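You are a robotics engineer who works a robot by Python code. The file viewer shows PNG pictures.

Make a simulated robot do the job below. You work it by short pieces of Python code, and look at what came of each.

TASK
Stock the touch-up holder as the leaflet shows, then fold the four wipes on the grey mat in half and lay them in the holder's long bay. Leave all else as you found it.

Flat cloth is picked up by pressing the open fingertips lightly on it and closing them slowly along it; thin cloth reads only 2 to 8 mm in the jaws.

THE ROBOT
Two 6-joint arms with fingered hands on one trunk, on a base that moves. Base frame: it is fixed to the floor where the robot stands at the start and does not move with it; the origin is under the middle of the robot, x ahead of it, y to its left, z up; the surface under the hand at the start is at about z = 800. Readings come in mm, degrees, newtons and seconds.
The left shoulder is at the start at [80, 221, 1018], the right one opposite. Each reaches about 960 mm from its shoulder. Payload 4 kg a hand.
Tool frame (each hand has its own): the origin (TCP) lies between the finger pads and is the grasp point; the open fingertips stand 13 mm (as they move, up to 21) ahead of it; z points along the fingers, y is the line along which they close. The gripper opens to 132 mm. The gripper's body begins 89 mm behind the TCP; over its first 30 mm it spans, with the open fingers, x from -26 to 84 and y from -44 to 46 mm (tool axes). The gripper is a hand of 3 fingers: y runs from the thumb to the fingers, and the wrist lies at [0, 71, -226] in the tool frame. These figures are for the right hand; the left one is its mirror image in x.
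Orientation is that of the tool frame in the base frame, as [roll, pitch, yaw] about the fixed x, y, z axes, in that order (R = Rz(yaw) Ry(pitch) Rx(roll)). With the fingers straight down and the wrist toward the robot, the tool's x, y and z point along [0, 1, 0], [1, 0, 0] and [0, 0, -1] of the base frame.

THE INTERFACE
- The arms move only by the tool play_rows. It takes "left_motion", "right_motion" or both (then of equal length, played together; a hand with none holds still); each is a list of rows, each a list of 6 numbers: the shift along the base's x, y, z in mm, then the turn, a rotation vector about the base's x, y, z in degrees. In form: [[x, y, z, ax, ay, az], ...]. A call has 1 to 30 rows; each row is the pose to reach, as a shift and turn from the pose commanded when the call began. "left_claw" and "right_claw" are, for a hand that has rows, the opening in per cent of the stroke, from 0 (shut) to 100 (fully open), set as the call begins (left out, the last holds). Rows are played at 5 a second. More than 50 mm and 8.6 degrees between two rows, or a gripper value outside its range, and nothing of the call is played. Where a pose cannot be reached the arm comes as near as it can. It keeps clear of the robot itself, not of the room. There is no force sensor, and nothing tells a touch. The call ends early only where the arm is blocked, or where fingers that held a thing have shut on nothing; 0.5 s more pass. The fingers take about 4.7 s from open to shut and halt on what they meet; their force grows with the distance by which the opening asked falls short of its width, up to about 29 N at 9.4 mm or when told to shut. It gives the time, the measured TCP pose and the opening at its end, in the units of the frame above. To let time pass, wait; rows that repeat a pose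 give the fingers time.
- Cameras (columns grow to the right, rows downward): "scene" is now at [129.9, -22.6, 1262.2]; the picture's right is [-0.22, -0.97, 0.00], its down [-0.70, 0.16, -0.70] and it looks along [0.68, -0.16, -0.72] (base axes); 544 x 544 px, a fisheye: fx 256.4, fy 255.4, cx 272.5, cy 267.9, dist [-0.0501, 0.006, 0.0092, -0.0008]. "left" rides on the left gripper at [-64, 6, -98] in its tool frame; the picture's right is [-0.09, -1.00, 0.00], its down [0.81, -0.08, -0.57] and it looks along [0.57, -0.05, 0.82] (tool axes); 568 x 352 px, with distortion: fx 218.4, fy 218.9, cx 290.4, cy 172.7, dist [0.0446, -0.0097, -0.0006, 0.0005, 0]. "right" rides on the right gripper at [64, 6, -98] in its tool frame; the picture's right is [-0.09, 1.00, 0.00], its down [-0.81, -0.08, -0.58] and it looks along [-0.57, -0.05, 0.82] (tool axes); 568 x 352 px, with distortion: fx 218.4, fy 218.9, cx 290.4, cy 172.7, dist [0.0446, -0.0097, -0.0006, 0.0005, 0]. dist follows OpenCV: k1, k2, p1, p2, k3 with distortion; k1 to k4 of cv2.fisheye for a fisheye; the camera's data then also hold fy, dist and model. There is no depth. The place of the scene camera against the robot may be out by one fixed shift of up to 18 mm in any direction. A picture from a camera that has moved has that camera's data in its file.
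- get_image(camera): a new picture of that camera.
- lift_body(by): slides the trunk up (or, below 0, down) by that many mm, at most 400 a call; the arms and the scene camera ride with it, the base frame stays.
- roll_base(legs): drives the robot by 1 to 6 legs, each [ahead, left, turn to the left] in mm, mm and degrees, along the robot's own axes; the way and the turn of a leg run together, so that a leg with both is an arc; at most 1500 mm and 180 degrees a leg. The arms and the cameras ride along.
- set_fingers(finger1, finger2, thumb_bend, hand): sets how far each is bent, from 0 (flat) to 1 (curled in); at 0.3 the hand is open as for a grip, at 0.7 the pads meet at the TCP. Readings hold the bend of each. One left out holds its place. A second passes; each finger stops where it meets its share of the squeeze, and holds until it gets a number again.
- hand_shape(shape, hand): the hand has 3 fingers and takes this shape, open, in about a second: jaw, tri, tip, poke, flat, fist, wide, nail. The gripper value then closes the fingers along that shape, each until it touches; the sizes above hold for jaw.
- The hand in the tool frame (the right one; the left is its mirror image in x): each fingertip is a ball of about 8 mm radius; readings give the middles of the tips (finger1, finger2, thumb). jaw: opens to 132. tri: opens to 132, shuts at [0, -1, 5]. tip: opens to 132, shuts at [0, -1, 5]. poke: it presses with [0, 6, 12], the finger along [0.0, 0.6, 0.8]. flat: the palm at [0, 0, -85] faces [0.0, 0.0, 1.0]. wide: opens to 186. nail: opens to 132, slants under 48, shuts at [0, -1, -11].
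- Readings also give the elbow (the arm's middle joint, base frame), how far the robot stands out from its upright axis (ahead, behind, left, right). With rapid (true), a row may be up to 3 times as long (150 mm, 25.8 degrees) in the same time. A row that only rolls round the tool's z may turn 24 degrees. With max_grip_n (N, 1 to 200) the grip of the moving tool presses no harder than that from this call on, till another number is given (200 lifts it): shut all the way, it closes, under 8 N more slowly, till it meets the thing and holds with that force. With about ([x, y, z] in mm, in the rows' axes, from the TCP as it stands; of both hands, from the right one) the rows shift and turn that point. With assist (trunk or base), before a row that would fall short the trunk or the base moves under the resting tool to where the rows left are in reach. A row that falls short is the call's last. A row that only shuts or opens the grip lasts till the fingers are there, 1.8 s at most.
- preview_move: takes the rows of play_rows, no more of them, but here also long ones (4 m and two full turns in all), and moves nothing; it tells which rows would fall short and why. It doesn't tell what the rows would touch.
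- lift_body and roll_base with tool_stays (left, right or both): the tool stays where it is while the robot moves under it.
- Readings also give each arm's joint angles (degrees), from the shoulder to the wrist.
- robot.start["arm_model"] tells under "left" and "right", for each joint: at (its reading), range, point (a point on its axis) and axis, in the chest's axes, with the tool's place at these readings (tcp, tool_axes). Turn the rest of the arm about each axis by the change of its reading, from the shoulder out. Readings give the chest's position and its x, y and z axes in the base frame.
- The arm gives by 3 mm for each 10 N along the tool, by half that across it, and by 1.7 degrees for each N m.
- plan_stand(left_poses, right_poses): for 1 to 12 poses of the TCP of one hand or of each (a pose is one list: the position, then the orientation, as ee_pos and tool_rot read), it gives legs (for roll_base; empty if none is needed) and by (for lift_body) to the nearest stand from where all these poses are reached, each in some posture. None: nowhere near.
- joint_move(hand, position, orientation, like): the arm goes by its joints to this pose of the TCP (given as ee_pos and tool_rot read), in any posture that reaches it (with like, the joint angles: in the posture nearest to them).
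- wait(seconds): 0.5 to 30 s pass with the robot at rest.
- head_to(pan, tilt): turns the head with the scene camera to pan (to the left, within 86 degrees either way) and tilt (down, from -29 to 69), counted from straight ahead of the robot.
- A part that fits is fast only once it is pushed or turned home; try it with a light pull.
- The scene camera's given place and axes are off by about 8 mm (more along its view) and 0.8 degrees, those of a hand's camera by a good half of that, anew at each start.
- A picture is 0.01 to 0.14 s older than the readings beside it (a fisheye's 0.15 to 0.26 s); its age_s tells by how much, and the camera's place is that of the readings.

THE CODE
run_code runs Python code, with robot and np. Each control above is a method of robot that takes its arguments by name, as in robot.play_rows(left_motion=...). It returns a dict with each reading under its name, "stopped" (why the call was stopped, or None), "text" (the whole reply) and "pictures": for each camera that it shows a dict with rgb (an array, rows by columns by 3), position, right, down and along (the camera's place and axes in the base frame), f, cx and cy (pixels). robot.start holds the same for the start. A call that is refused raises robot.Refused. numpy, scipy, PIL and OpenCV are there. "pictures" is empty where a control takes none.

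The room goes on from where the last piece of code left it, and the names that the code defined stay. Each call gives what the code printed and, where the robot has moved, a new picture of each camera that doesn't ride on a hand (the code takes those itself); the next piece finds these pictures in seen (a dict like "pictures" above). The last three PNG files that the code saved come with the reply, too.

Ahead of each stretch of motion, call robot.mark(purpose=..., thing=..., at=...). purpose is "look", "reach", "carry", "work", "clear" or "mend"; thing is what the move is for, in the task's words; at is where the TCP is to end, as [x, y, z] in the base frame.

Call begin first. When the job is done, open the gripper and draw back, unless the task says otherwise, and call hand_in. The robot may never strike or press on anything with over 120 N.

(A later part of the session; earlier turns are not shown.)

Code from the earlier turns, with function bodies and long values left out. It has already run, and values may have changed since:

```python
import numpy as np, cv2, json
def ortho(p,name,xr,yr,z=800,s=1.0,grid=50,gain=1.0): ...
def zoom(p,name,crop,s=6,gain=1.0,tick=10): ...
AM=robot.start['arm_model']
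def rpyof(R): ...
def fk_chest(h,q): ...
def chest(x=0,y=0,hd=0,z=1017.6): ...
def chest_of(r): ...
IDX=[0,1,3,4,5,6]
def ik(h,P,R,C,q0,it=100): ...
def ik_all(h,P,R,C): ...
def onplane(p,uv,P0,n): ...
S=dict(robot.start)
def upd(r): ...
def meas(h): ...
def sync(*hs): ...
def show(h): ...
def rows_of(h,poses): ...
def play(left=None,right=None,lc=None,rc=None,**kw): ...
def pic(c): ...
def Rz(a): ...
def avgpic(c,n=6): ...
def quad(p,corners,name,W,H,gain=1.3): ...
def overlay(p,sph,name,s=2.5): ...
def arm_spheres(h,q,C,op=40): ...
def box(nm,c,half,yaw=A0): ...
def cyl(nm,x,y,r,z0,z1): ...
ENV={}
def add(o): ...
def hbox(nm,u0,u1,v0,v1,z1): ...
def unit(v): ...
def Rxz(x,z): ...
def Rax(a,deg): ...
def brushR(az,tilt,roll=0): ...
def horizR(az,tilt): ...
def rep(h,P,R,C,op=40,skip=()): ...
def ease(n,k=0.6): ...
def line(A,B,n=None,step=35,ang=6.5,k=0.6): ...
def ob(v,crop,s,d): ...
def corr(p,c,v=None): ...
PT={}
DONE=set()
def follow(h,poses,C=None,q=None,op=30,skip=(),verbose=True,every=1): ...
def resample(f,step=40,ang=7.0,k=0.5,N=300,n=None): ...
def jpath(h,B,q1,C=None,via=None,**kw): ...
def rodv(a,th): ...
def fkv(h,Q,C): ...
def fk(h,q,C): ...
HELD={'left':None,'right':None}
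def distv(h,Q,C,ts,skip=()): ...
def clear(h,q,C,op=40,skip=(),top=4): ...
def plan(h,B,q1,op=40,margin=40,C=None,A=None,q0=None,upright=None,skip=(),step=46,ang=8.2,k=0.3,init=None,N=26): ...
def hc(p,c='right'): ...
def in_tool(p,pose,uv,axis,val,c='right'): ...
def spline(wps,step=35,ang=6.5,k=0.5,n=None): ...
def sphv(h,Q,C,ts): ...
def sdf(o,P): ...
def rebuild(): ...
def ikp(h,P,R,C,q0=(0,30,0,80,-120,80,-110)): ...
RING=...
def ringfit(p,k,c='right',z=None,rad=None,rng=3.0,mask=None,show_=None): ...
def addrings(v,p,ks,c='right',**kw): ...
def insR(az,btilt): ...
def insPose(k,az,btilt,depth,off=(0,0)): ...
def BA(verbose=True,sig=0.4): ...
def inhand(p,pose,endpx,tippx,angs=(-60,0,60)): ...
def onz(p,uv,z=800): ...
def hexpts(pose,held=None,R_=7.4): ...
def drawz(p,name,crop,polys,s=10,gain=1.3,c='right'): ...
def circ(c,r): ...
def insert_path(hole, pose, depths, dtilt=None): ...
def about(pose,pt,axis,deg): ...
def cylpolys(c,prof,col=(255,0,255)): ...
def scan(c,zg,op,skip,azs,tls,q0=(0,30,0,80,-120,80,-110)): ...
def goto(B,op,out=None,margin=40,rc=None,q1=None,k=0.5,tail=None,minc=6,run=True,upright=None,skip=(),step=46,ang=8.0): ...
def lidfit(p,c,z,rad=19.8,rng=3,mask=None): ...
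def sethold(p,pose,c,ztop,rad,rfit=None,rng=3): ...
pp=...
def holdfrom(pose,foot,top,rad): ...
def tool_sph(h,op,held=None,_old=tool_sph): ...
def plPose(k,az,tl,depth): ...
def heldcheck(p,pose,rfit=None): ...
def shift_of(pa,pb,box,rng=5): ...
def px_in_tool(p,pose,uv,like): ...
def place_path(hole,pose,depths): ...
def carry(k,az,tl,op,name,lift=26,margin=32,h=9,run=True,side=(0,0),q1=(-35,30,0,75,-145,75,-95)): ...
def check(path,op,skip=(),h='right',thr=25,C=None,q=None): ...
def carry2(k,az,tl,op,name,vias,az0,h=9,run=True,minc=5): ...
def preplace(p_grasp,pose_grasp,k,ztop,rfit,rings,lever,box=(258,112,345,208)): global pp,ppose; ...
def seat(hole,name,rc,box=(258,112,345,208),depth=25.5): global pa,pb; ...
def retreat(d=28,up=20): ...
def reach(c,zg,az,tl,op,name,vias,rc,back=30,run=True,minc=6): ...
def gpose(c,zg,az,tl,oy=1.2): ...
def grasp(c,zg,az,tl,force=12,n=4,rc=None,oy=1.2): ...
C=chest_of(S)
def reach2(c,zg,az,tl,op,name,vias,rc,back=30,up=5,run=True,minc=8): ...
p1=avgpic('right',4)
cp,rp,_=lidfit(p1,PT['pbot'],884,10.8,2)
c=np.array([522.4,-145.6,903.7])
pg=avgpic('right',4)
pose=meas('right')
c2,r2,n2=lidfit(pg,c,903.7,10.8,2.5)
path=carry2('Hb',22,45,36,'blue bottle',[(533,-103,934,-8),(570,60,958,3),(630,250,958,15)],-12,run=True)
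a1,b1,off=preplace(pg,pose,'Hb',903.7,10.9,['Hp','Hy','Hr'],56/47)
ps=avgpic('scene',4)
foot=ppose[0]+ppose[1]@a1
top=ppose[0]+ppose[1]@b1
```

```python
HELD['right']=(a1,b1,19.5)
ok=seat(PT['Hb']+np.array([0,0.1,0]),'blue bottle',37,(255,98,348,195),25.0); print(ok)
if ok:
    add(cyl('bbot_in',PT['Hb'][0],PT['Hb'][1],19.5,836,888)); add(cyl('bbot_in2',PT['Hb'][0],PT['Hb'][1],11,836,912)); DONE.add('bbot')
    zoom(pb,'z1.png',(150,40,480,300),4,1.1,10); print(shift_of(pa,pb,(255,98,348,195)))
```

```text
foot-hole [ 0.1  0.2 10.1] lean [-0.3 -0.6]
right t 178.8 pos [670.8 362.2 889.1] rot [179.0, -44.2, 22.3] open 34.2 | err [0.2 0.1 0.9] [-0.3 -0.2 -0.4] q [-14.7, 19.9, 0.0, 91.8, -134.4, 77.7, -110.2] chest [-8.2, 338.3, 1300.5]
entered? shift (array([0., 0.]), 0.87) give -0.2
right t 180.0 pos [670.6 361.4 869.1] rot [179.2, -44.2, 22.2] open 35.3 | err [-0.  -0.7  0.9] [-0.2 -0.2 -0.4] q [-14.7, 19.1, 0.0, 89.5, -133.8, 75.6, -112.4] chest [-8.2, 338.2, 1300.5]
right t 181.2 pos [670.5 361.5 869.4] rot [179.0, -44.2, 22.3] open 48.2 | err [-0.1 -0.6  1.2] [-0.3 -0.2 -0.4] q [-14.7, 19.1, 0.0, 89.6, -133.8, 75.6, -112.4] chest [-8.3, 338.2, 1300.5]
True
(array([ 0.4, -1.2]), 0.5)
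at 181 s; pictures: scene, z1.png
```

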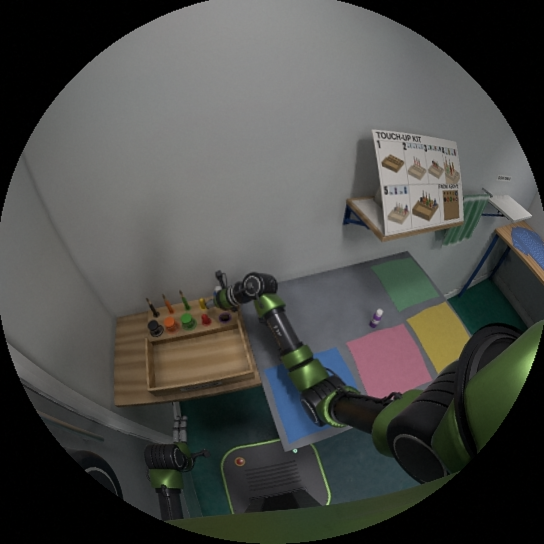

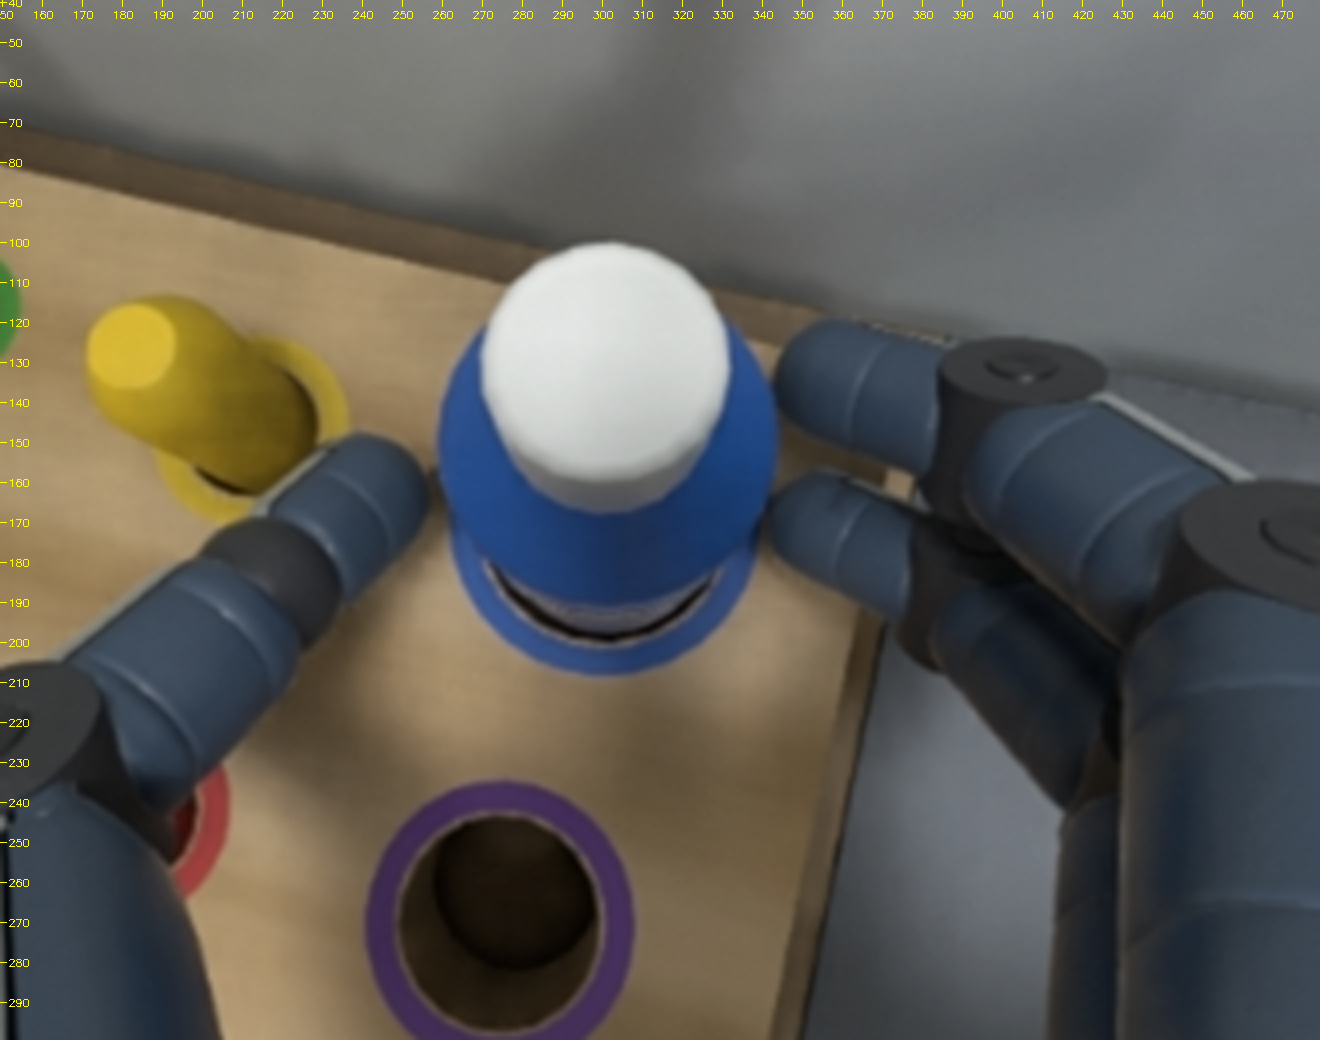

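```python
PT['pbot']=np.array([462.6,-139.7,884.0])
C=chest_of(S); scan(PT['pbot'],845,44,('pbot','pbot2'),(-35,-25,-15),(46,),q0=[45,8,0,100,-131,79,-116])
_r=retreat
retreat=lambda d=42,up=18:_r(d,up)
path=reach2(PT['pbot'],845,-28,46,50,'purple bottle',[(590,300,930,15,44),(500,110,930,-5,44),(448,-50,915,-21,44)],rc=37,back=42,up=6,minc=12,run=False)
follow('right',path,op=50,every=1)
```

```text
-35 46 [  45.   -9.  119. -132.   79. -112.] e0 [(26, 'mat', 'f2'), (169, 'shelf', 'cam')]
   -25 46 [  49.   -6.  116. -127.   89. -120.] e0 [(26, 'mat', 'f2'), (171, 'shelf', 'cam')]
   -15 46 [  52.   -2.  113. -122.   99. -127.] e0 [(26, 'mat', 'f2'), (172, 'shelf', 'cam')]
right 2 rows; near: [(0, 3, 'bbot_in', 'f1'), (1, 11, 'bbot_in', 'f2')] qmin [ -14.   18.   92. -134.   78. -111.] qmax [ -14.   19.   96. -134.   81. -108.] ikerr 0.0
right 16 rows; near: [(13, 21, 'pbot2', 'f1'), (14, 15, 'pbot2', 'f1'), (15, 19, 'pbot2', 'f1')] qmin [ -14.  -13.  103. -137.   82. -115.] qmax [  50.   16.  137. -127.   91. -100.] ikerr 0.0
every row is in reach
NOT RUN
0 [664. 361. 884.] [ -14.   19.   92. -134.   78. -111.] e0.0 dq3 [(3, 'bbot_in', 'f1'), (11, 'bbot_in2', 'f1'), (19, 'ycr_in', 'thumb')]
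1 [654. 357. 904.] [ -14.   18.   96. -134.   81. -108.] e0.0 dq4 [(11, 'bbot_in', 'f2'), (11, 'bbot_in2', 'f1'), (34, 'ycr_in', 'thumb')]
2 [637. 347. 921.] [ -14.   16.  103. -135.   83. -105.] e0.0 dq6 [(27, 'bbot_in2', 'f1'), (32, 'bbot_in', 'thumb'), (51, 'rcr_in', 'thumb')]
3 [614. 327. 929.] [ -13.   12.  110. -135.   83. -103.] e0.0 dq7 [(47, 'bbot_in2', 'thumb'), (51, 'bbot_in', 'thumb'), (65, 'rcr_in', 'thumb')]
4 [591. 301. 930.] [ -11.    7.  116. -137.   82. -101.] e0.0 dq6 [(62, 'hright', 'thumb'), (73, 'bbot_in', 'thumb'), (73, 'bbot_in2', 'thumb')]
5 [568. 270. 930.] [  -9.    2.  122. -137.   82. -100.] e0.0 dq6 [(58, 'hright', 'thumb'), (76, 'mat', 'elbow'), (82, 'hblock', 'thumb')]
6 [548. 234. 930.] [  -5.   -3.  127. -137.   82. -100.] e0.0 dq5 [(69, 'hright', 'thumb'), (82, 'mat', 'elbow'), (93, 'hblock', 'thumb')]
7 [531. 196. 930.] [   0.   -6.  130. -137.   82. -100.] e0.0 dq5 [(89, 'mat', 'elbow'), (94, 'hright', 'thumb'), (118, 'hblock', 'thumb')]
8 [515. 155. 930.] [   6.   -9.  133. -136.   84. -101.] e0.0 dq6 [(93, 'mat', 'elbow'), (125, 'hright', 'thumb'), (150, 'hblock', 'thumb')]
9 [501. 114. 930.] [  13.  -11.  135. -134.   86. -103.] e0.0 dq7 [(98, 'mat', 'elbow'), (159, 'hright', 'thumb'), (178, 'hfront', 'thumb')]
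10 [487.  74. 930.] [  19.  -12.  136. -133.   87. -104.] e0.0 dq7 [(102, 'mat', 'elbow'), (161, 'pbot2', 'f2'), (163, 'pbot', 'f2')]
11 [474.  35. 929.] [  26.  -13.  137. -131.   89. -106.] e0.0 dq7 [(105, 'mat', 'elbow'), (127, 'pbot2', 'f2'), (131, 'pbot', 'f2')]
12 [462.  -1. 926.] [  33.  -13.  136. -129.   90. -108.] e0.0 dq6 [(95, 'pbot2', 'f2'), (98, 'pbot', 'f2'), (104, 'mat', 'f2')]
13 [452. -34. 919.] [  38.  -13.  135. -128.   91. -110.] e0.0 dq5 [(65, 'pbot2', 'f1'), (70, 'pbot', 'f2'), (97, 'mat', 'f2')]
14 [445. -63. 911.] [  42.  -12.  133. -127.   91. -112.] e0.0 dq4 [(39, 'pbot2', 'f1'), (47, 'pbot', 'f2'), (89, 'mat', 'f2')]
15 [440. -88. 901.] [  46.  -11.  130. -127.   91. -113.] e0.0 dq3 [(21, 'pbot2', 'f1'), (31, 'pbot', 'f2'), (79, 'mat', 'f2')]
16 [ 437. -108.  892.] [  48.  -10.  128. -127.   91. -115.] e0.0 dq2 [(15, 'pbot2', 'f1'), (25, 'pbot', 'f2'), (70, 'mat', 'f2')]
17 [ 435. -123.  884.] [  50.  -10.  126. -127.   90. -115.] e0.0 dq2 [(19, 'pbot2', 'f1'), (25, 'pbot', 'f1'), (63, 'mat', 'f2')]
at 181 s; pictures: scene
```

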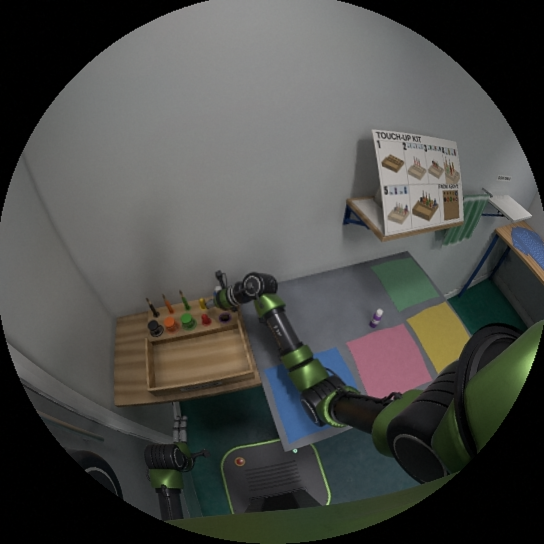

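```python
path=reach2(PT['pbot'],845,-28,46,54,'purple bottle',[(590,304,932,16,44),(500,110,930,-5,44),(445,-50,918,-21,44)],rc=41,back=42,up=6,minc=12,run=True)
p1=avgpic('right',4)
c1,r1,n1=lidfit(p1,PT['pbot'],884,10.8,3); print(c1,r1,n1)
drawz(p1,'z1.png',(240,60,360,200),cylpolys(PT['pbot'],[(14.3,801.3),(14.3,858),(10.8,884)])+[(circ(c1,r1),(0,255,255))],s=7,gain=1.1)
zoom(p1,'z2.png',(240,60,360,200),7,1.2,10)
```

```text
right 2 rows; near: [(0, 5, 'bbot_in', 'f1'), (1, 13, 'bbot_in', 'f2')] qmin [ -14.   18.   92. -134.   78. -111.] qmax [ -14.   19.   97. -134.   81. -108.] ikerr 0.0
right 16 rows; near: [(13, 23, 'pbot2', 'f1'), (14, 17, 'pbot2', 'f1'), (15, 21, 'pbot2', 'f1')] qmin [ -14.  -13.  103. -137.   82. -115.] qmax [  50.   16.  137. -127.   92. -100.] ikerr 0.0
every row is in reach
right t 186.1 pos [ 435.1 -123.3  884.8] rot [179.9, -45.0, -28.1] open 54.0 | err [0.5 0.2 0.4] [-0.1  0.  -0.2] q [49.3, -9.7, 0.0, 126.5, -127.3, 90.3, -115.1] chest [-9.5, 337.4, 1300.5]
[ 462.3 -139.6  884. ] 10.732063250524034 86
at 186 s; pictures: scene, z1.png, z2.png
```

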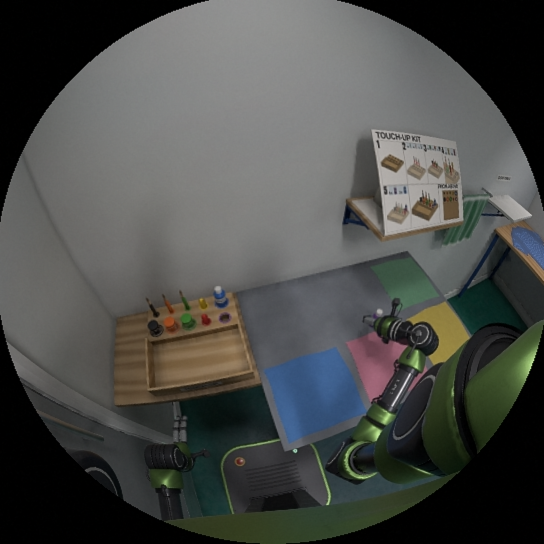

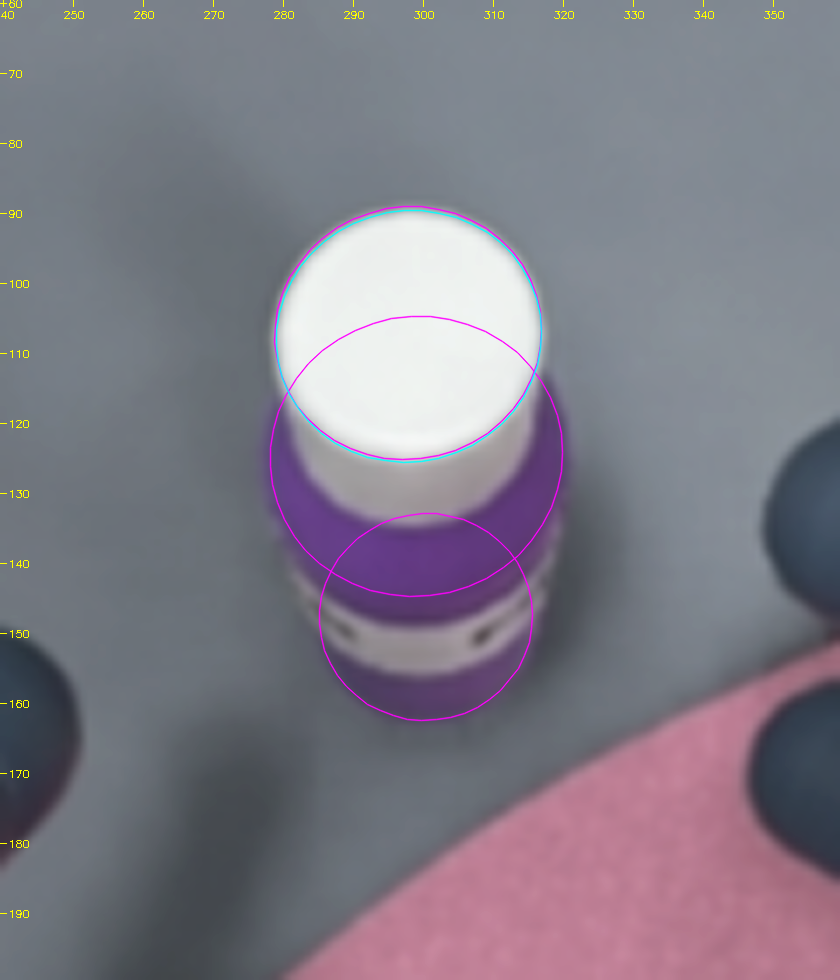

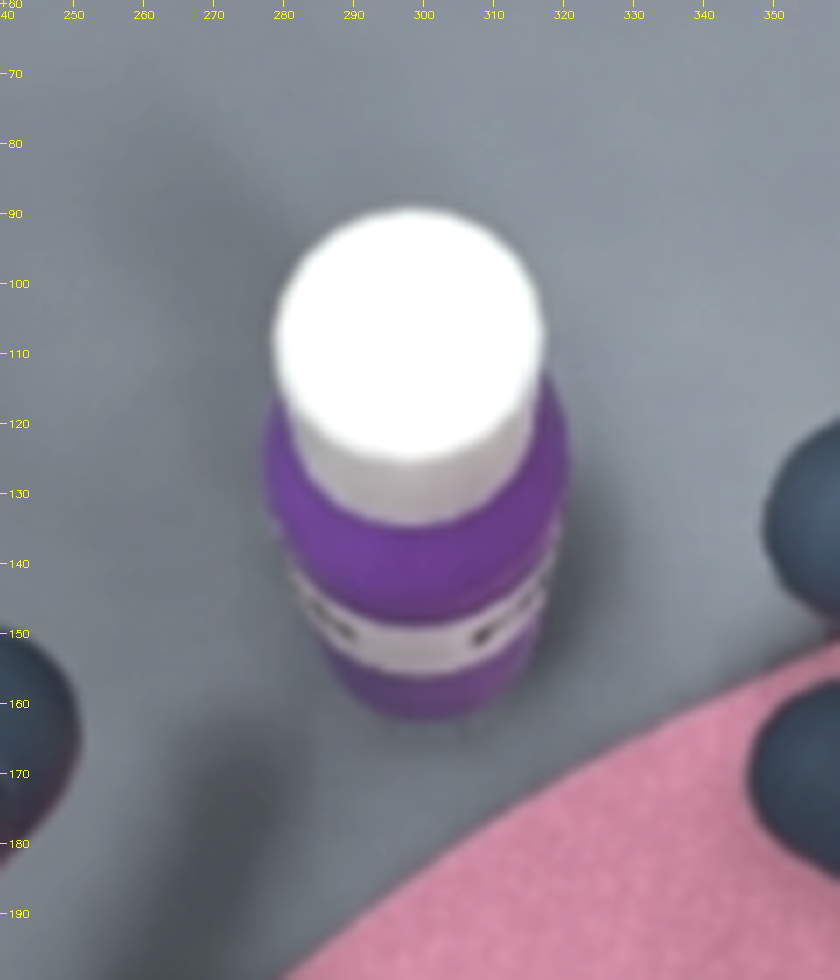

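```python
c=np.array([462.3,-139.6,884.0])
GP=grasp(c,844.5,-28,48,12,n=5,rc=33,oy=0.8)
pg=avgpic('right',4); pose=meas('right')
c2,r2,n2=lidfit(pg,c,884,10.8,2.5); print(c2,r2,n2)
drawz(pg,'z1.png',(200,80,400,240),cylpolys(c,[(14.8,801.3),(14.8,857),(10.8,884)])+[(circ(c2,r2),(0,255,255))],s=5,gain=1.1)
```

```text
right t 189.2 pos [ 459.6 -137.8  848.5] rot [179.6, -42.2, -27.8] open 24.8 | err [-0.1 -0.2  0.9] [-0.4 -0.  -0.1] q [47.2, -5.8, 0.0, 117.8, -129.2, 87.7, -115.9] chest [-9.3, 337.3, 1300.5]
[[11.8, 20.9, 5.1], [-11.8, 20.9, 4.7], [0.7, -18.9, 3.9]]
[ 460.  -141.8  884. ] 10.984794769982171 72
at 189 s; pictures: scene, z1.png
```

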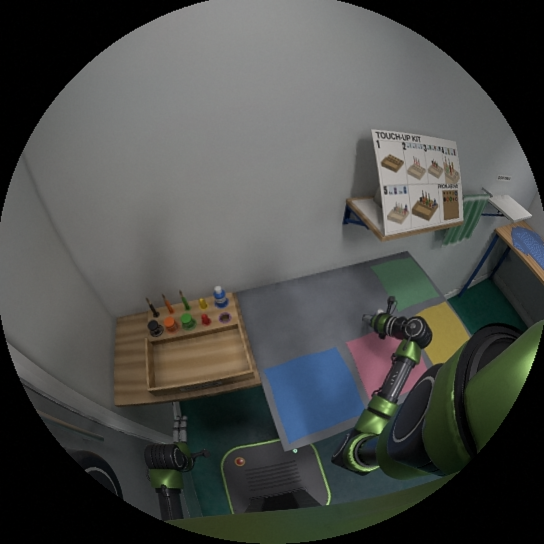

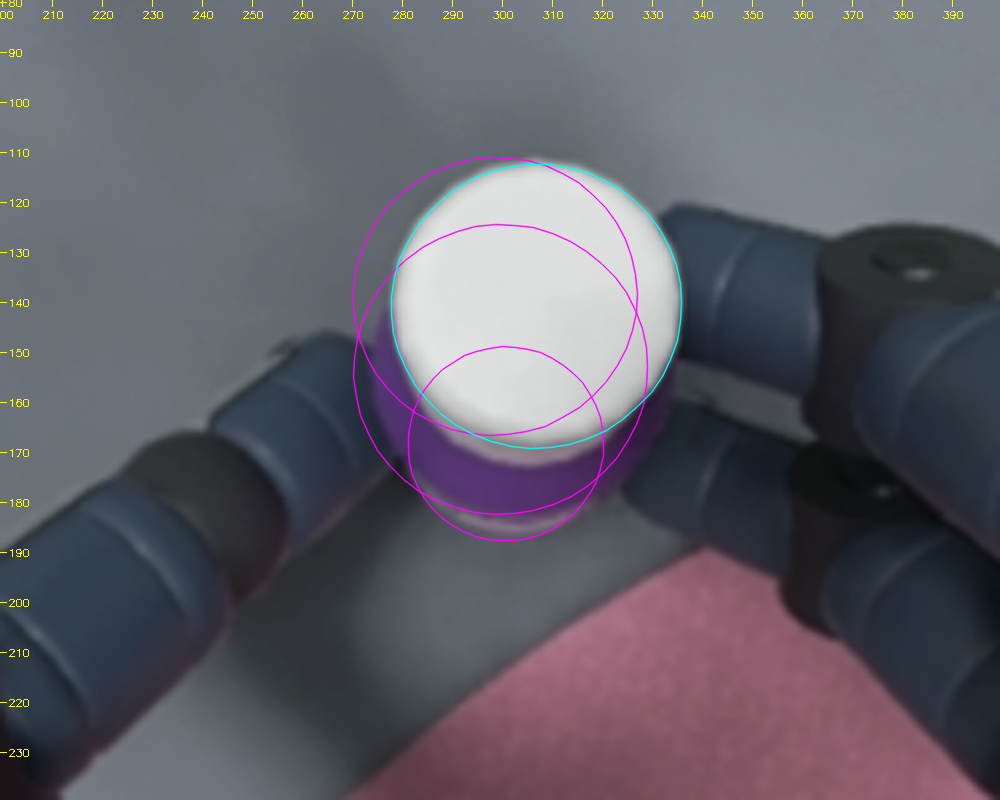

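```python
holdfrom(pose,c+[-0.2,-0.1,0],c2,14.8); del ENV['pbot']; del ENV['pbot2']
for az in (10,18,26,32):
    P=plPose('Hp',az,48,24); q,e=ik('right',*P,C,[-21,15,0,99,-132,82,-111]); print(az,np.round(q[IDX]),clear('right',q,C,40,(),4))
path=carry2('Hp',24,48,26,'purple bottle',[(470,-85,915,-20),(510,90,940,0),(570,265,945,17)],-28,run=True)
a1,b1,off=preplace(pg,pose,'Hp',884,10.9,['Hb','Hr'],43/39.5); print(a1,b1,off)
ps=avgpic('scene',6)
foot=ppose[0]+ppose[1]@a1; top=ppose[0]+ppose[1]@b1; print(foot,top)
drawz(ps,'z2.png',(195,285,255,335),[(circ(foot,14.8),(255,0,255)),(circ(top,10.9),(255,0,255)),(circ(PT['Hp'],RING['Hp'][1]),(0,255,255))],s=14,gain=1.5,c='scene')
```

```text
(array([-29.4,   0.3,  37. ]), array([ 25.5,   3.6, -24.8]), 14.8)
10 [ -22.    9.  104. -147.   70.  -95.] [(-24, 'hblock', 'held'), (6, 'hright', 'f2'), (11, 'rcr_in', 'thumb'), (17, 'side', 'held')]
18 [ -19.   10.  102. -140.   76. -103.] [(-24, 'hblock', 'held'), (11, 'hright', 'f2'), (17, 'rcr_in', 'thumb'), (17, 'side', 'held')]
26 [ -16.   11.  100. -135.   82. -111.] [(-24, 'hblock', 'held'), (17, 'hright', 'f2'), (17, 'side', 'held'), (20, 'rcr_in', 'thumb')]
32 [ -14.   13.   98. -132.   87. -117.] [(-24, 'hblock', 'held'), (17, 'side', 'held'), (21, 'hright', 'f2'), (22, 'rcr_in', 'thumb')]
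right 18 rows; near: [(0, 14, 'mat', 'held'), (16, 23, 'hblock', 'held'), (17, 9, 'hblock', 'held')] qmin [ -17.   -5.  104. -137.   84. -114.] qmax [  47.   13.  133. -129.  100.  -99.] ikerr 0.0
every row is in reach
right t 193.9 pos [601.7 359.2 892.5] rot [176.7, -41.5, 25.9] open 24.5 | err [0.7 0.5 0.6] [-0.2 -0.  -0.3] q [-16.8, 12.3, 0.0, 104.9, -137.2, 84.0, -105.1] chest [-8.5, 338.2, 1300.5]
top shift (tool) [-0.61, -1.31, -0.56] r 11.0 11.0 72 75 fingers [-1.2  0.2] [-0.6 -0.4]
  Hb [0.7 0.3 0. ] 26.9 33
  Hr [0.2 0.4 0. ] 17.5 43
[-28.7   0.7  37.7] [ 24.9   2.3 -25.3] [0.4 0.3 0. ]
[606.  358.1 845.3] [603.6 359.3 928. ]
at 194 s; pictures: scene, z1.png, z2.png
```

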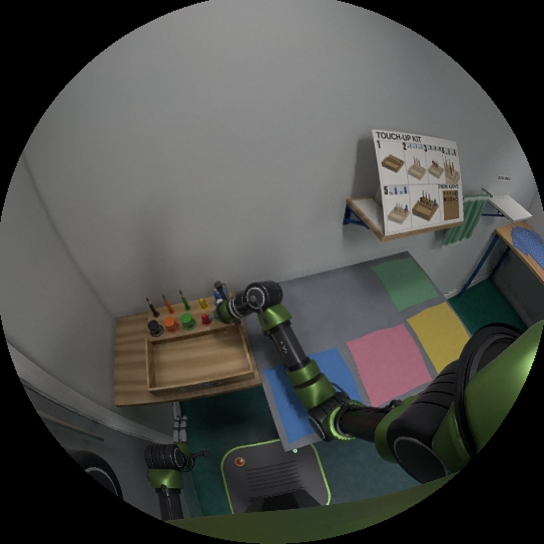

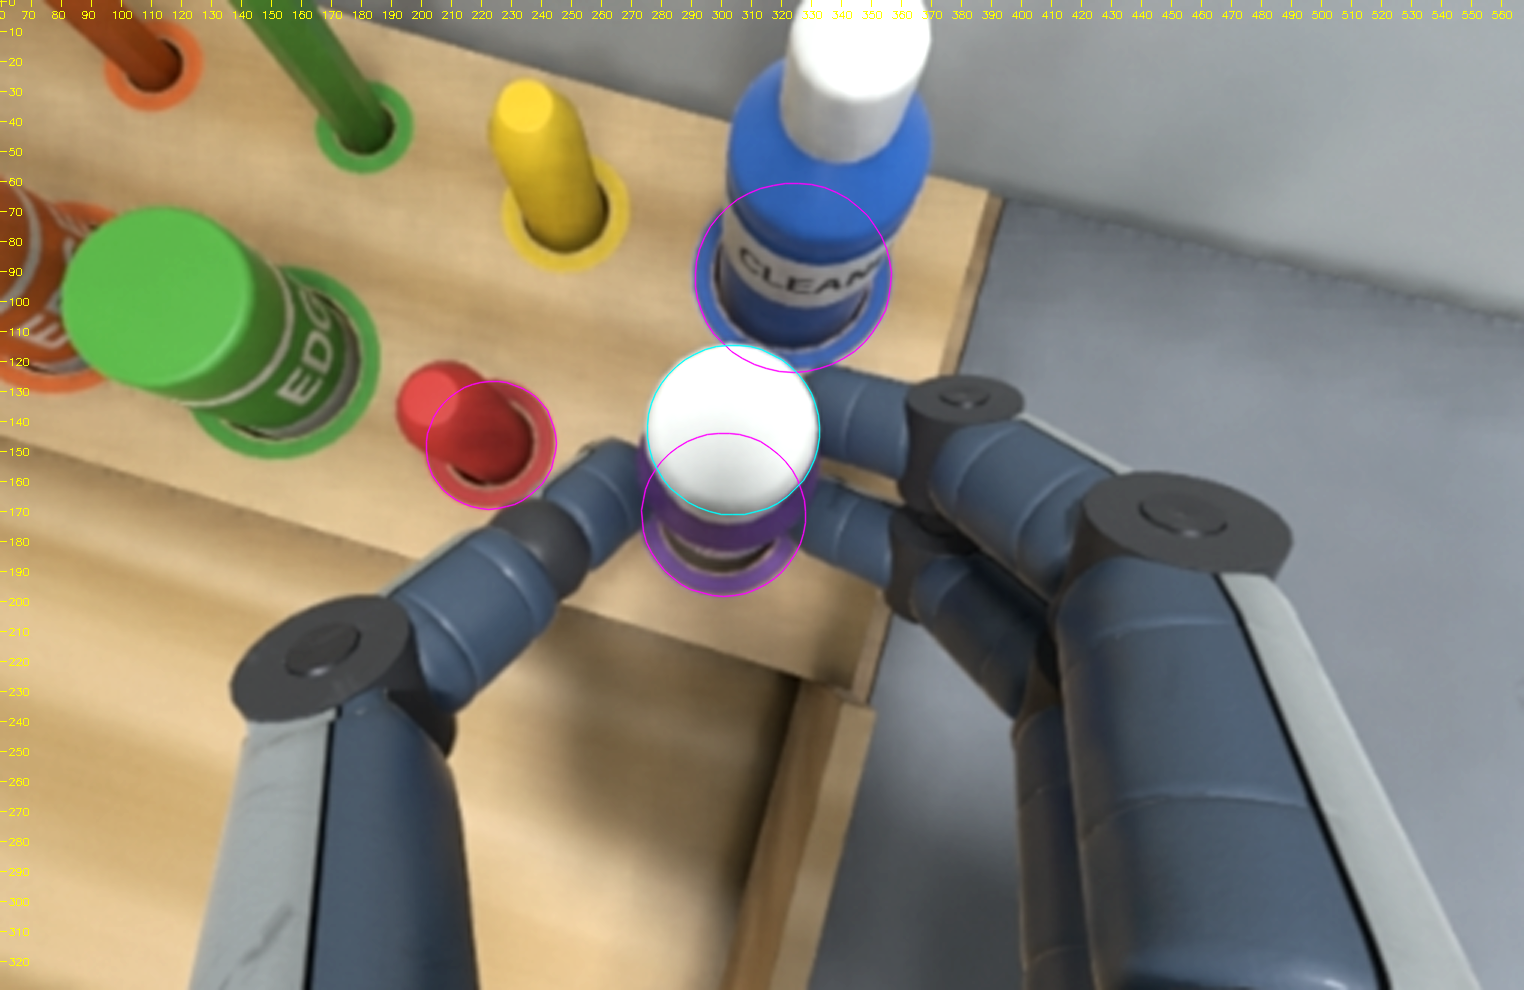

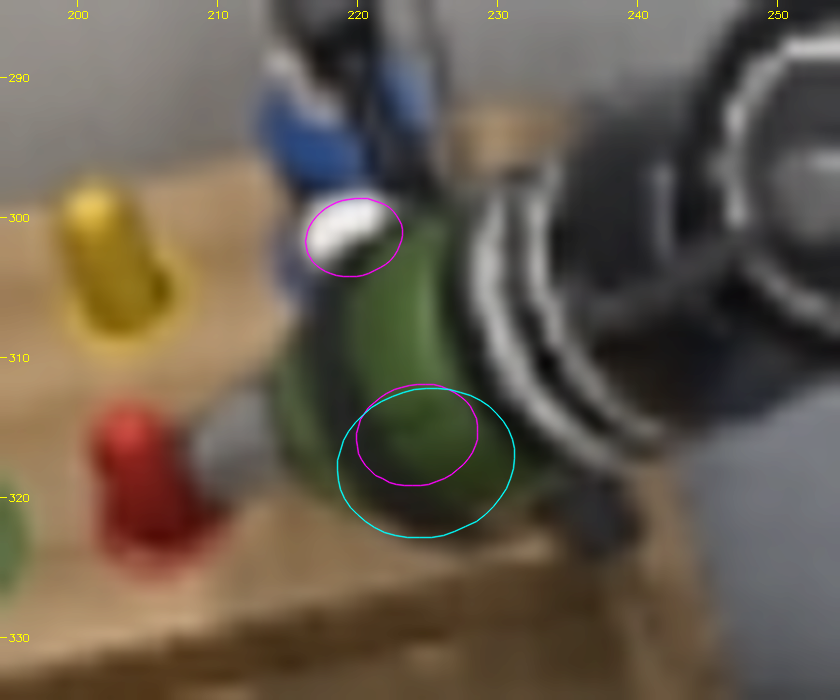

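```python
def axcirc(foot,top,h,r,n=60):
    u=unit(top-foot); e1=unit(np.cross(u,[0,1,0])); e2=np.cross(u,e1); a=np.linspace(0,2*np.pi,n,endpoint=False)
    return foot+u*h+r*(np.cos(a)[:,None]*e1+np.sin(a)[:,None]*e2)
pol=[(axcirc(foot,top,0,14.8),(255,0,0)),(axcirc(foot,top,56,14.8),(255,255,0)),(axcirc(foot,top,82.7,10.9),(0,255,255)),(circ(PT['Hp']+off,16.1),(0,255,0))]
drawz(pp,'z1.png',(262,105,342,205),pol,s=10,gain=1.5)
zoom(pp,'z2.png',(262,105,342,205),10,1.8,10)
```

```text
at 194 s; pictures: z1.png, z2.png
```

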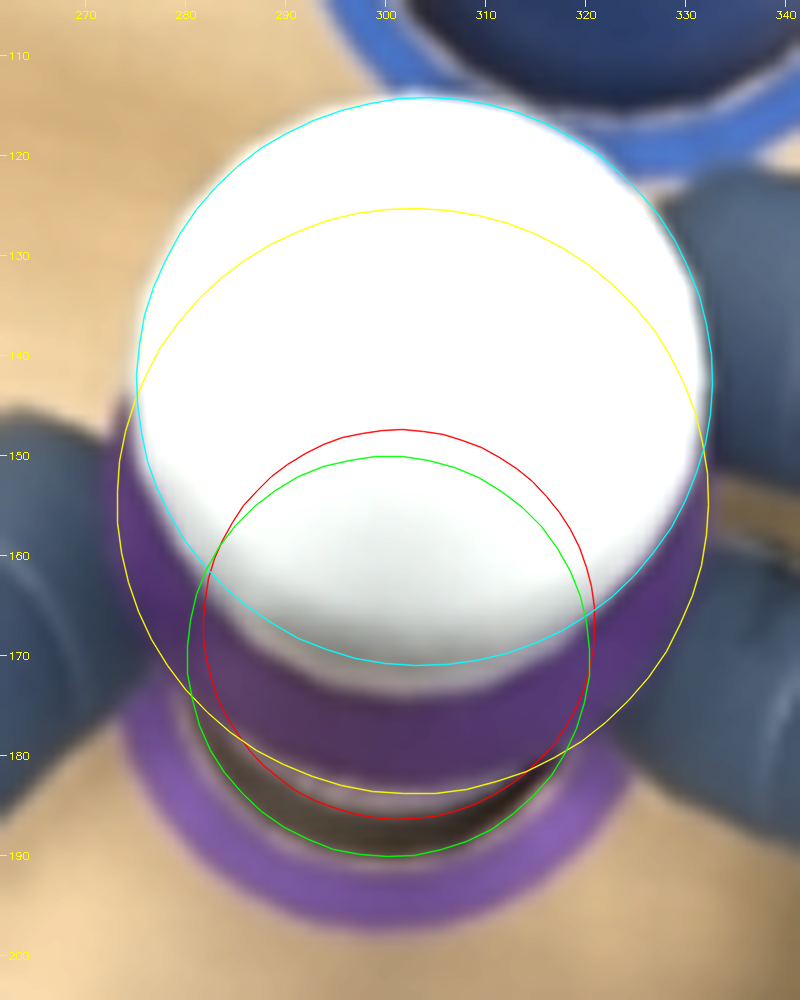

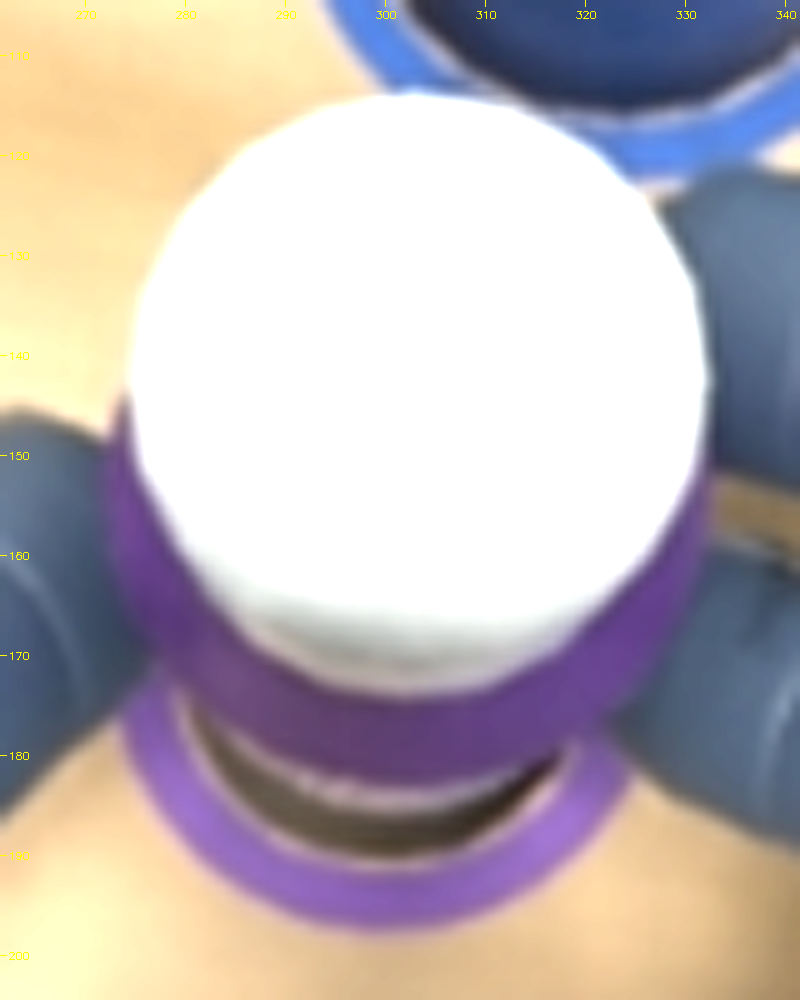

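```python
HELD['right']=(a1+[0,-0.3,0],b1+[0,-0.15,0],14.8)
ok=seat(PT['Hp']+np.array([0.2,0.3,0]),'purple bottle',30,(268,108,340,186),23.5); print(ok)
if ok:
    add(cyl('pbot_in',PT['Hp'][0],PT['Hp'][1],15,836,868)); add(cyl('pbot_in2',PT['Hp'][0],PT['Hp'][1],11,836,893)); DONE.add('pbot')
    zoom(pb,'z1.png',(150,20,480,280),4,1.1,10); print(shift_of(pa,pb,(268,108,340,186)))
```

```text
foot-hole [1.4 0.3 9.6] lean [-1.6  0.7]
right t 195.2 pos [600.3 357.4 878.4] rot [178.6, -40.5, 24.6] open 24.5 | err [-0.5 -0.4  1.1] [-0.  -0.1 -0.3] q [-16.2, 11.8, 0.0, 103.2, -135.7, 83.3, -105.8] chest [-8.5, 338.2, 1300.5]
entered? shift (array([ 0. , -0.2]), 0.73) give 0.4
right t 196.3 pos [600.9 357.7 860. ] rot [178.4, -40.5, 24.7] open 24.5 | err [ 0.1 -0.1  1.2] [-0.2 -0.1 -0.4] q [-16.2, 11.1, 0.0, 101.0, -135.5, 81.1, -107.9] chest [-8.5, 338.2, 1300.5]
right t 197.4 pos [600.7 357.7 860.1] rot [178.4, -40.5, 24.7] open 39.6 | err [-0.1 -0.1  1.3] [-0.2 -0.1 -0.4] q [-16.2, 11.1, 0.0, 101.1, -135.5, 81.2, -107.9] chest [-8.6, 338.2, 1300.5]
True
(array([-2.2, -3. ]), 0.38)
at 197 s; pictures: scene, z1.png
```

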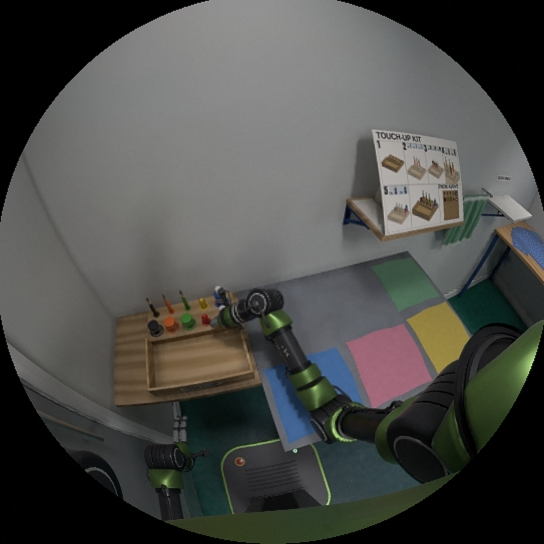

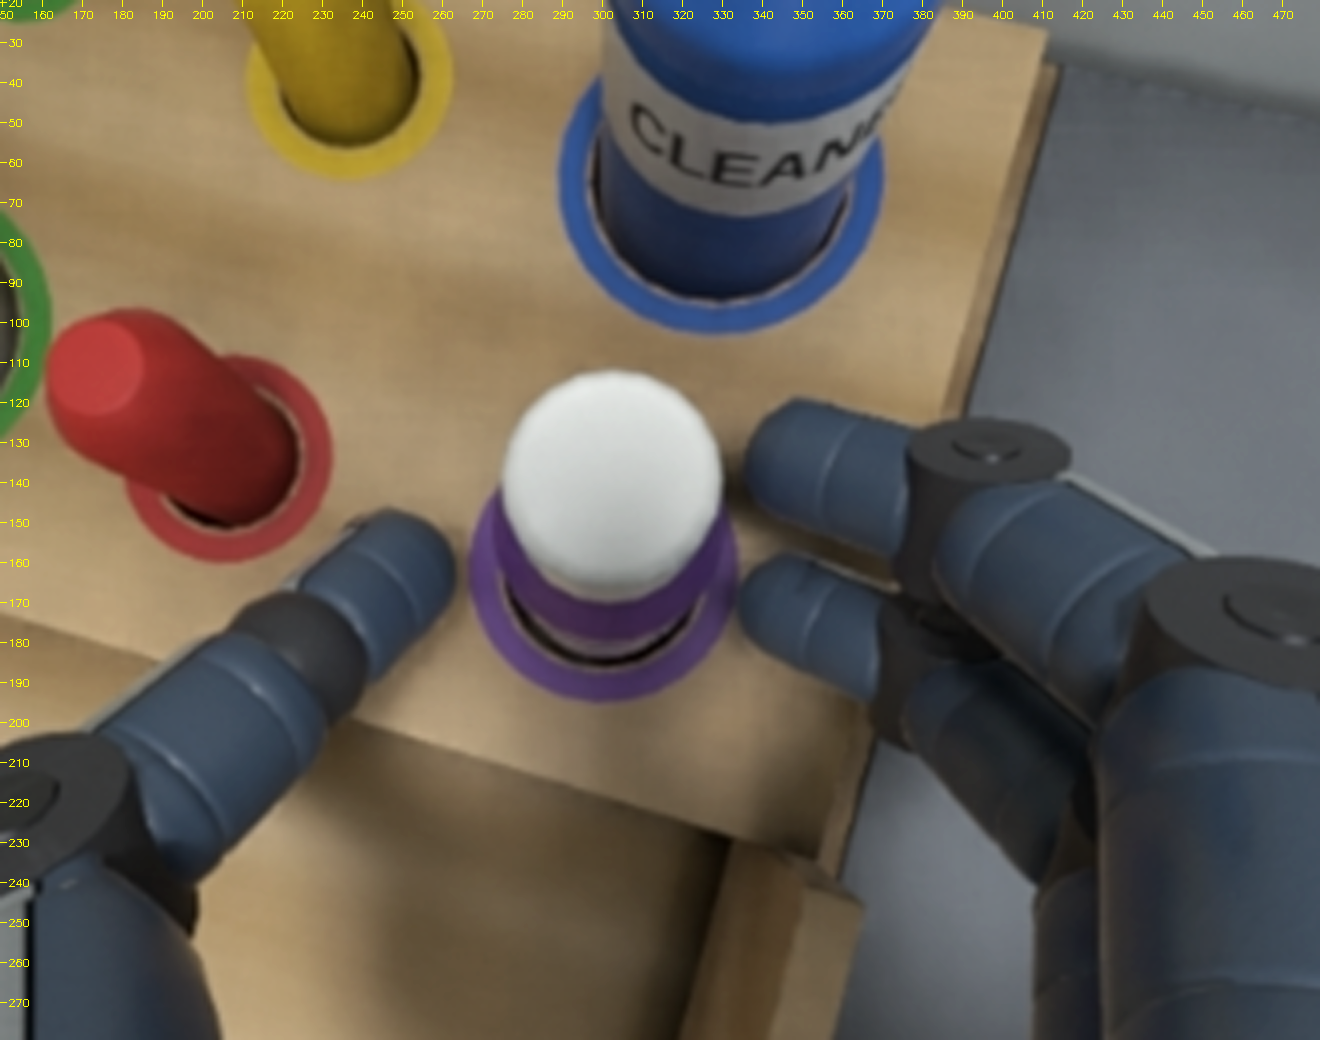

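```python
ps=avgpic('scene',8)
ortho(hc(ps,'scene'),'o1.png',(100,800),(-600,700),z=802,s=1.1,grid=50,gain=1.4)
for h in ('left','right'): print(h,AM[h]['range']); 
print(np.round(AM['right']['point']),np.round(AM['right']['axis'],2),AM['right']['at'])
print(S['trunk travel left (down, up)'],S['stands out'],S['robot x, y, heading'])
```

```text
left [[-107.0, 107.0], [-66.0, 124.0], [0.0, 0.0], [2.0, 147.0], [-164.0, 164.0], [-115.0, 115.0], [-172.0, 172.0]]
right [[-107.0, 107.0], [-66.0, 124.0], [0.0, 0.0], [2.0, 147.0], [-164.0, 164.0], [-115.0, 115.0], [-172.0, 172.0]]
[[  78. -221.  104.]
 [  78. -221.    0.]
 [ 189. -223.  -22.]
 [ 454. -229.  -37.]
 [ 434. -229.   78.]
 [ 321. -226.  281.]
 [ 276. -226.  227.]] [[ 0.   0.  -1. ]
 [-0.  -1.   0. ]
 [ 0.   0.   0. ]
 [-0.  -1.   0. ]
 [-0.5  0.   0.9]
 [-0.  -1.   0. ]
 [-0.6  0.  -0.8]] [1.32, 78.52, 0.0, 130.32, 0.89, 111.16, -0.65]
[-553.0, 287.0] [640.0, 290.0, 290.0, 310.0] [-10.2, 335.2, -0.4]
at 197 s; pictures: o1.png
```

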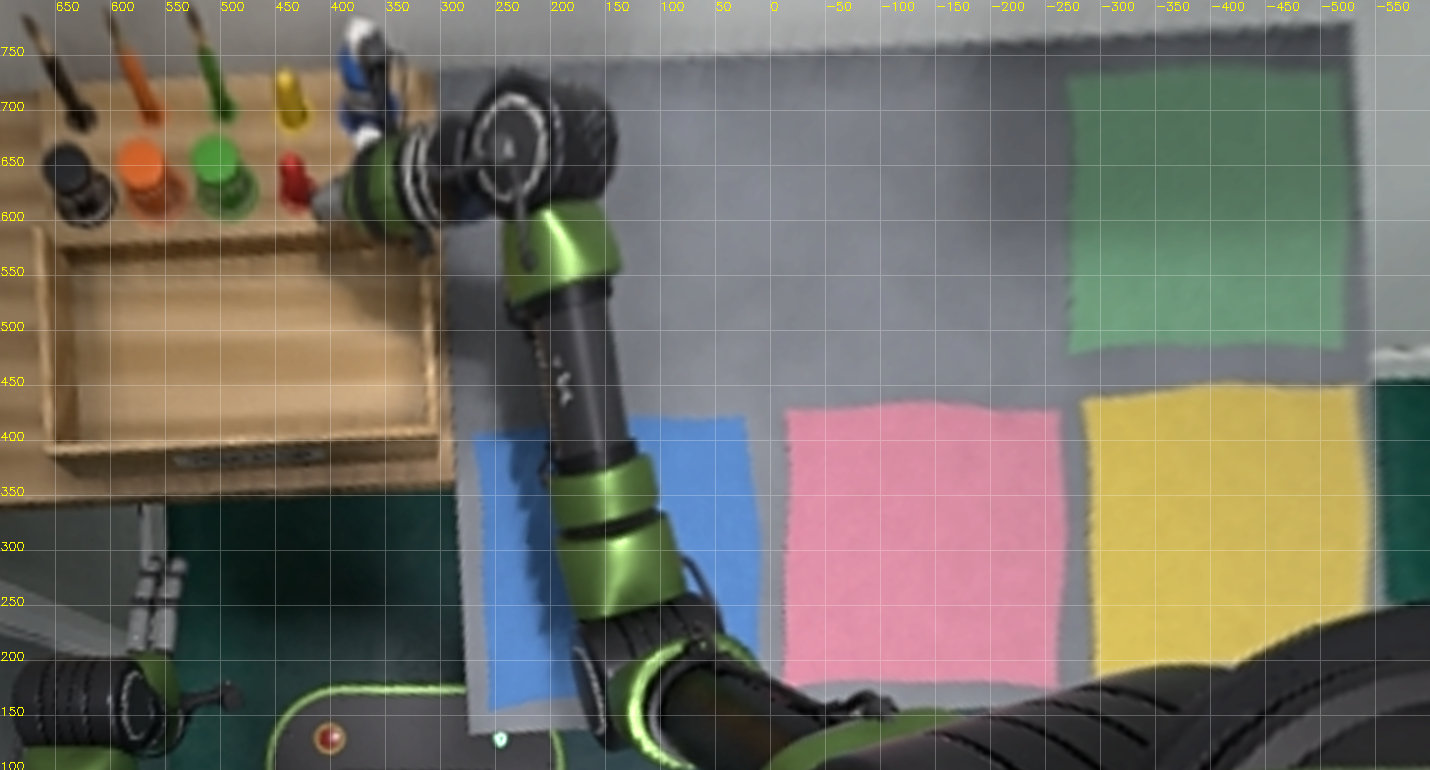

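```python
def downR(yaw,tilt=0,roll=0):
    # tool down; tool y along -x (yaw 0); tilt>0: fingers point forward; roll>0 about +x
    return Rz(yaw)@Rax(np.array([0,1,0.]),-tilt)@Rax(np.array([1.,0,0]),roll)@Rxz([0,-1,0],[0,0,-1])
print(downR(0,20))
def both(ctr,yaw,half,C,opt=0,tilt=0):
    for h,s in(('left',1),('right',-1)):
        P=np.array(ctr,float)+Rz(yaw)@[0,s*half,0]; R=downR(yaw+opt,tilt if opt==0 else -tilt)
        for q in ik_all(h,P,R,C):
            pts=fk(h,q,C)[2]; print('   ',h,np.round(q[IDX]),'elbow',np.round(pts[3]),clear(h,q,C,40,('tips',),2))
for nm,ctr,yaw in(('blue',(290,140,813),2.5),('bay',(500,470,813),1.8)):
  for bx,by,bz in((-10,335,1300),(-10,335,1400),(-100,300,1350)):
    for opt in(0,180):
        print(nm,(bx,by,bz),'opt',opt); both(ctr,yaw,100,chest(bx,by,0,bz),opt)
```

```text
[[ 0.  -0.9  0.3]
 [-1.   0.   0. ]
 [ 0.  -0.3 -0.9]]
blue (-10, 335, 1300) opt 0
    left [-66.  -2. 118. 143.  97.  57.] elbow [ 81. 532. 924.] [(56, 'side', 'thumb'), (67, 'hfront', 'thumb')]
    left [ -66.   -2.  118.  -37.  -97. -123.] elbow [ 81. 532. 924.] [(56, 'side', 'thumb'), (67, 'hfront', 'thumb')]
    right [ 27. -32. 141.  19. -74. 151.] elbow [-76. 188. 961.] [(99, 'mat', 'palm'), (236, 'side', 'thumb')]
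    right [  27.  -32.  141. -161.   74.  -29.] elbow [-76. 188. 961.] [(99, 'mat', 'palm'), (236, 'side', 'thumb')]
blue (-10, 335, 1300) opt 180
blue (-10, 335, 1400) opt 0
    left [-66.  -5. 104. 143.  83.  67.] elbow [  73.  550. 1023.] [(56, 'side', 'thumb'), (67, 'hfront', 'thumb')]
    left [ -66.   -5.  104.  -37.  -83. -113.] elbow [  73.  550. 1023.] [(56, 'side', 'thumb'), (67, 'hfront', 'thumb')]
    right [ 27. -33. 125.  22. -58. 145.] elbow [ -83.  191. 1065.] [(99, 'mat', 'palm'), (236, 'side', 'thumb')]
    right [  27.  -33.  125. -158.   58.  -35.] elbow [ -83.  191. 1065.] [(99, 'mat', 'palm'), (236, 'side', 'thumb')]
blue (-10, 335, 1400) opt 180
blue (-100, 300, 1350) opt 0
    left [-50.  -1. 108. 149.  82.  50.] elbow [ -0. 497. 975.] [(56, 'side', 'thumb'), (67, 'hfront', 'thumb')]
    left [ -50.   -1.  108.  -31.  -82. -129.] elbow [ -0. 498. 975.] [(56, 'side', 'thumb'), (67, 'hfront', 'thumb')]
    right [ 10. -20. 125.   9. -66. 167.] elbow [-111.   95.  985.] [(99, 'mat', 'palm'), (236, 'side', 'thumb')]
blue (-100, 300, 1350) opt 180
bay (-10, 335, 1300) opt 0
    right [-35.  12. 101. 159.  79.  31.] elbow [162. 179. 941.] [(5, 'side', 'f1'), (11, 'hblock', 'thumb')]
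    right [ -35.   12.  101.  -21.  -79. -149.] elbow [162. 179. 941.] [(5, 'side', 'thumb'), (11, 'hblock', 'thumb')]
bay (-10, 335, 1300) opt 180
bay (-10, 335, 1400) opt 0
    right [-35.   9.  87. 157.  64.  37.] elbow [ 151.  170. 1036.] [(5, 'side', 'f1'), (11, 'hblock', 'thumb')]
    right [ -35.    9.   87.  -23.  -64. -143.] elbow [ 151.  170. 1036.] [(5, 'side', 'thumb'), (11, 'hblock', 'thumb')]
bay (-10, 335, 1400) opt 180
bay (-100, 300, 1350) opt 0
    right [ -33.   25.   73.  -21.  -64. -146.] elbow [ 143.  183. 1026.] [(5, 'side', 'thumb'), (11, 'hblock', 'thumb')]
    right [-33.  25.  73. 159.  64.  34.] elbow [ 143.  183. 1026.] [(5, 'side', 'f1'), (11, 'hblock', 'thumb')]
bay (-100, 300, 1350) opt 180
at 197 s; pictures: none, as the robot has not moved
```

```python
zoom(ps,'z1.png',(20,300,340,530),4,2.6,20)
q=hc(ps,'scene')
ortho(q,'o1.png',(-300,900),(-200,1100),z=0,s=0.8,grid=100,gain=3)
```

```text
at 197 s; pictures: z1.png, o1.png
```

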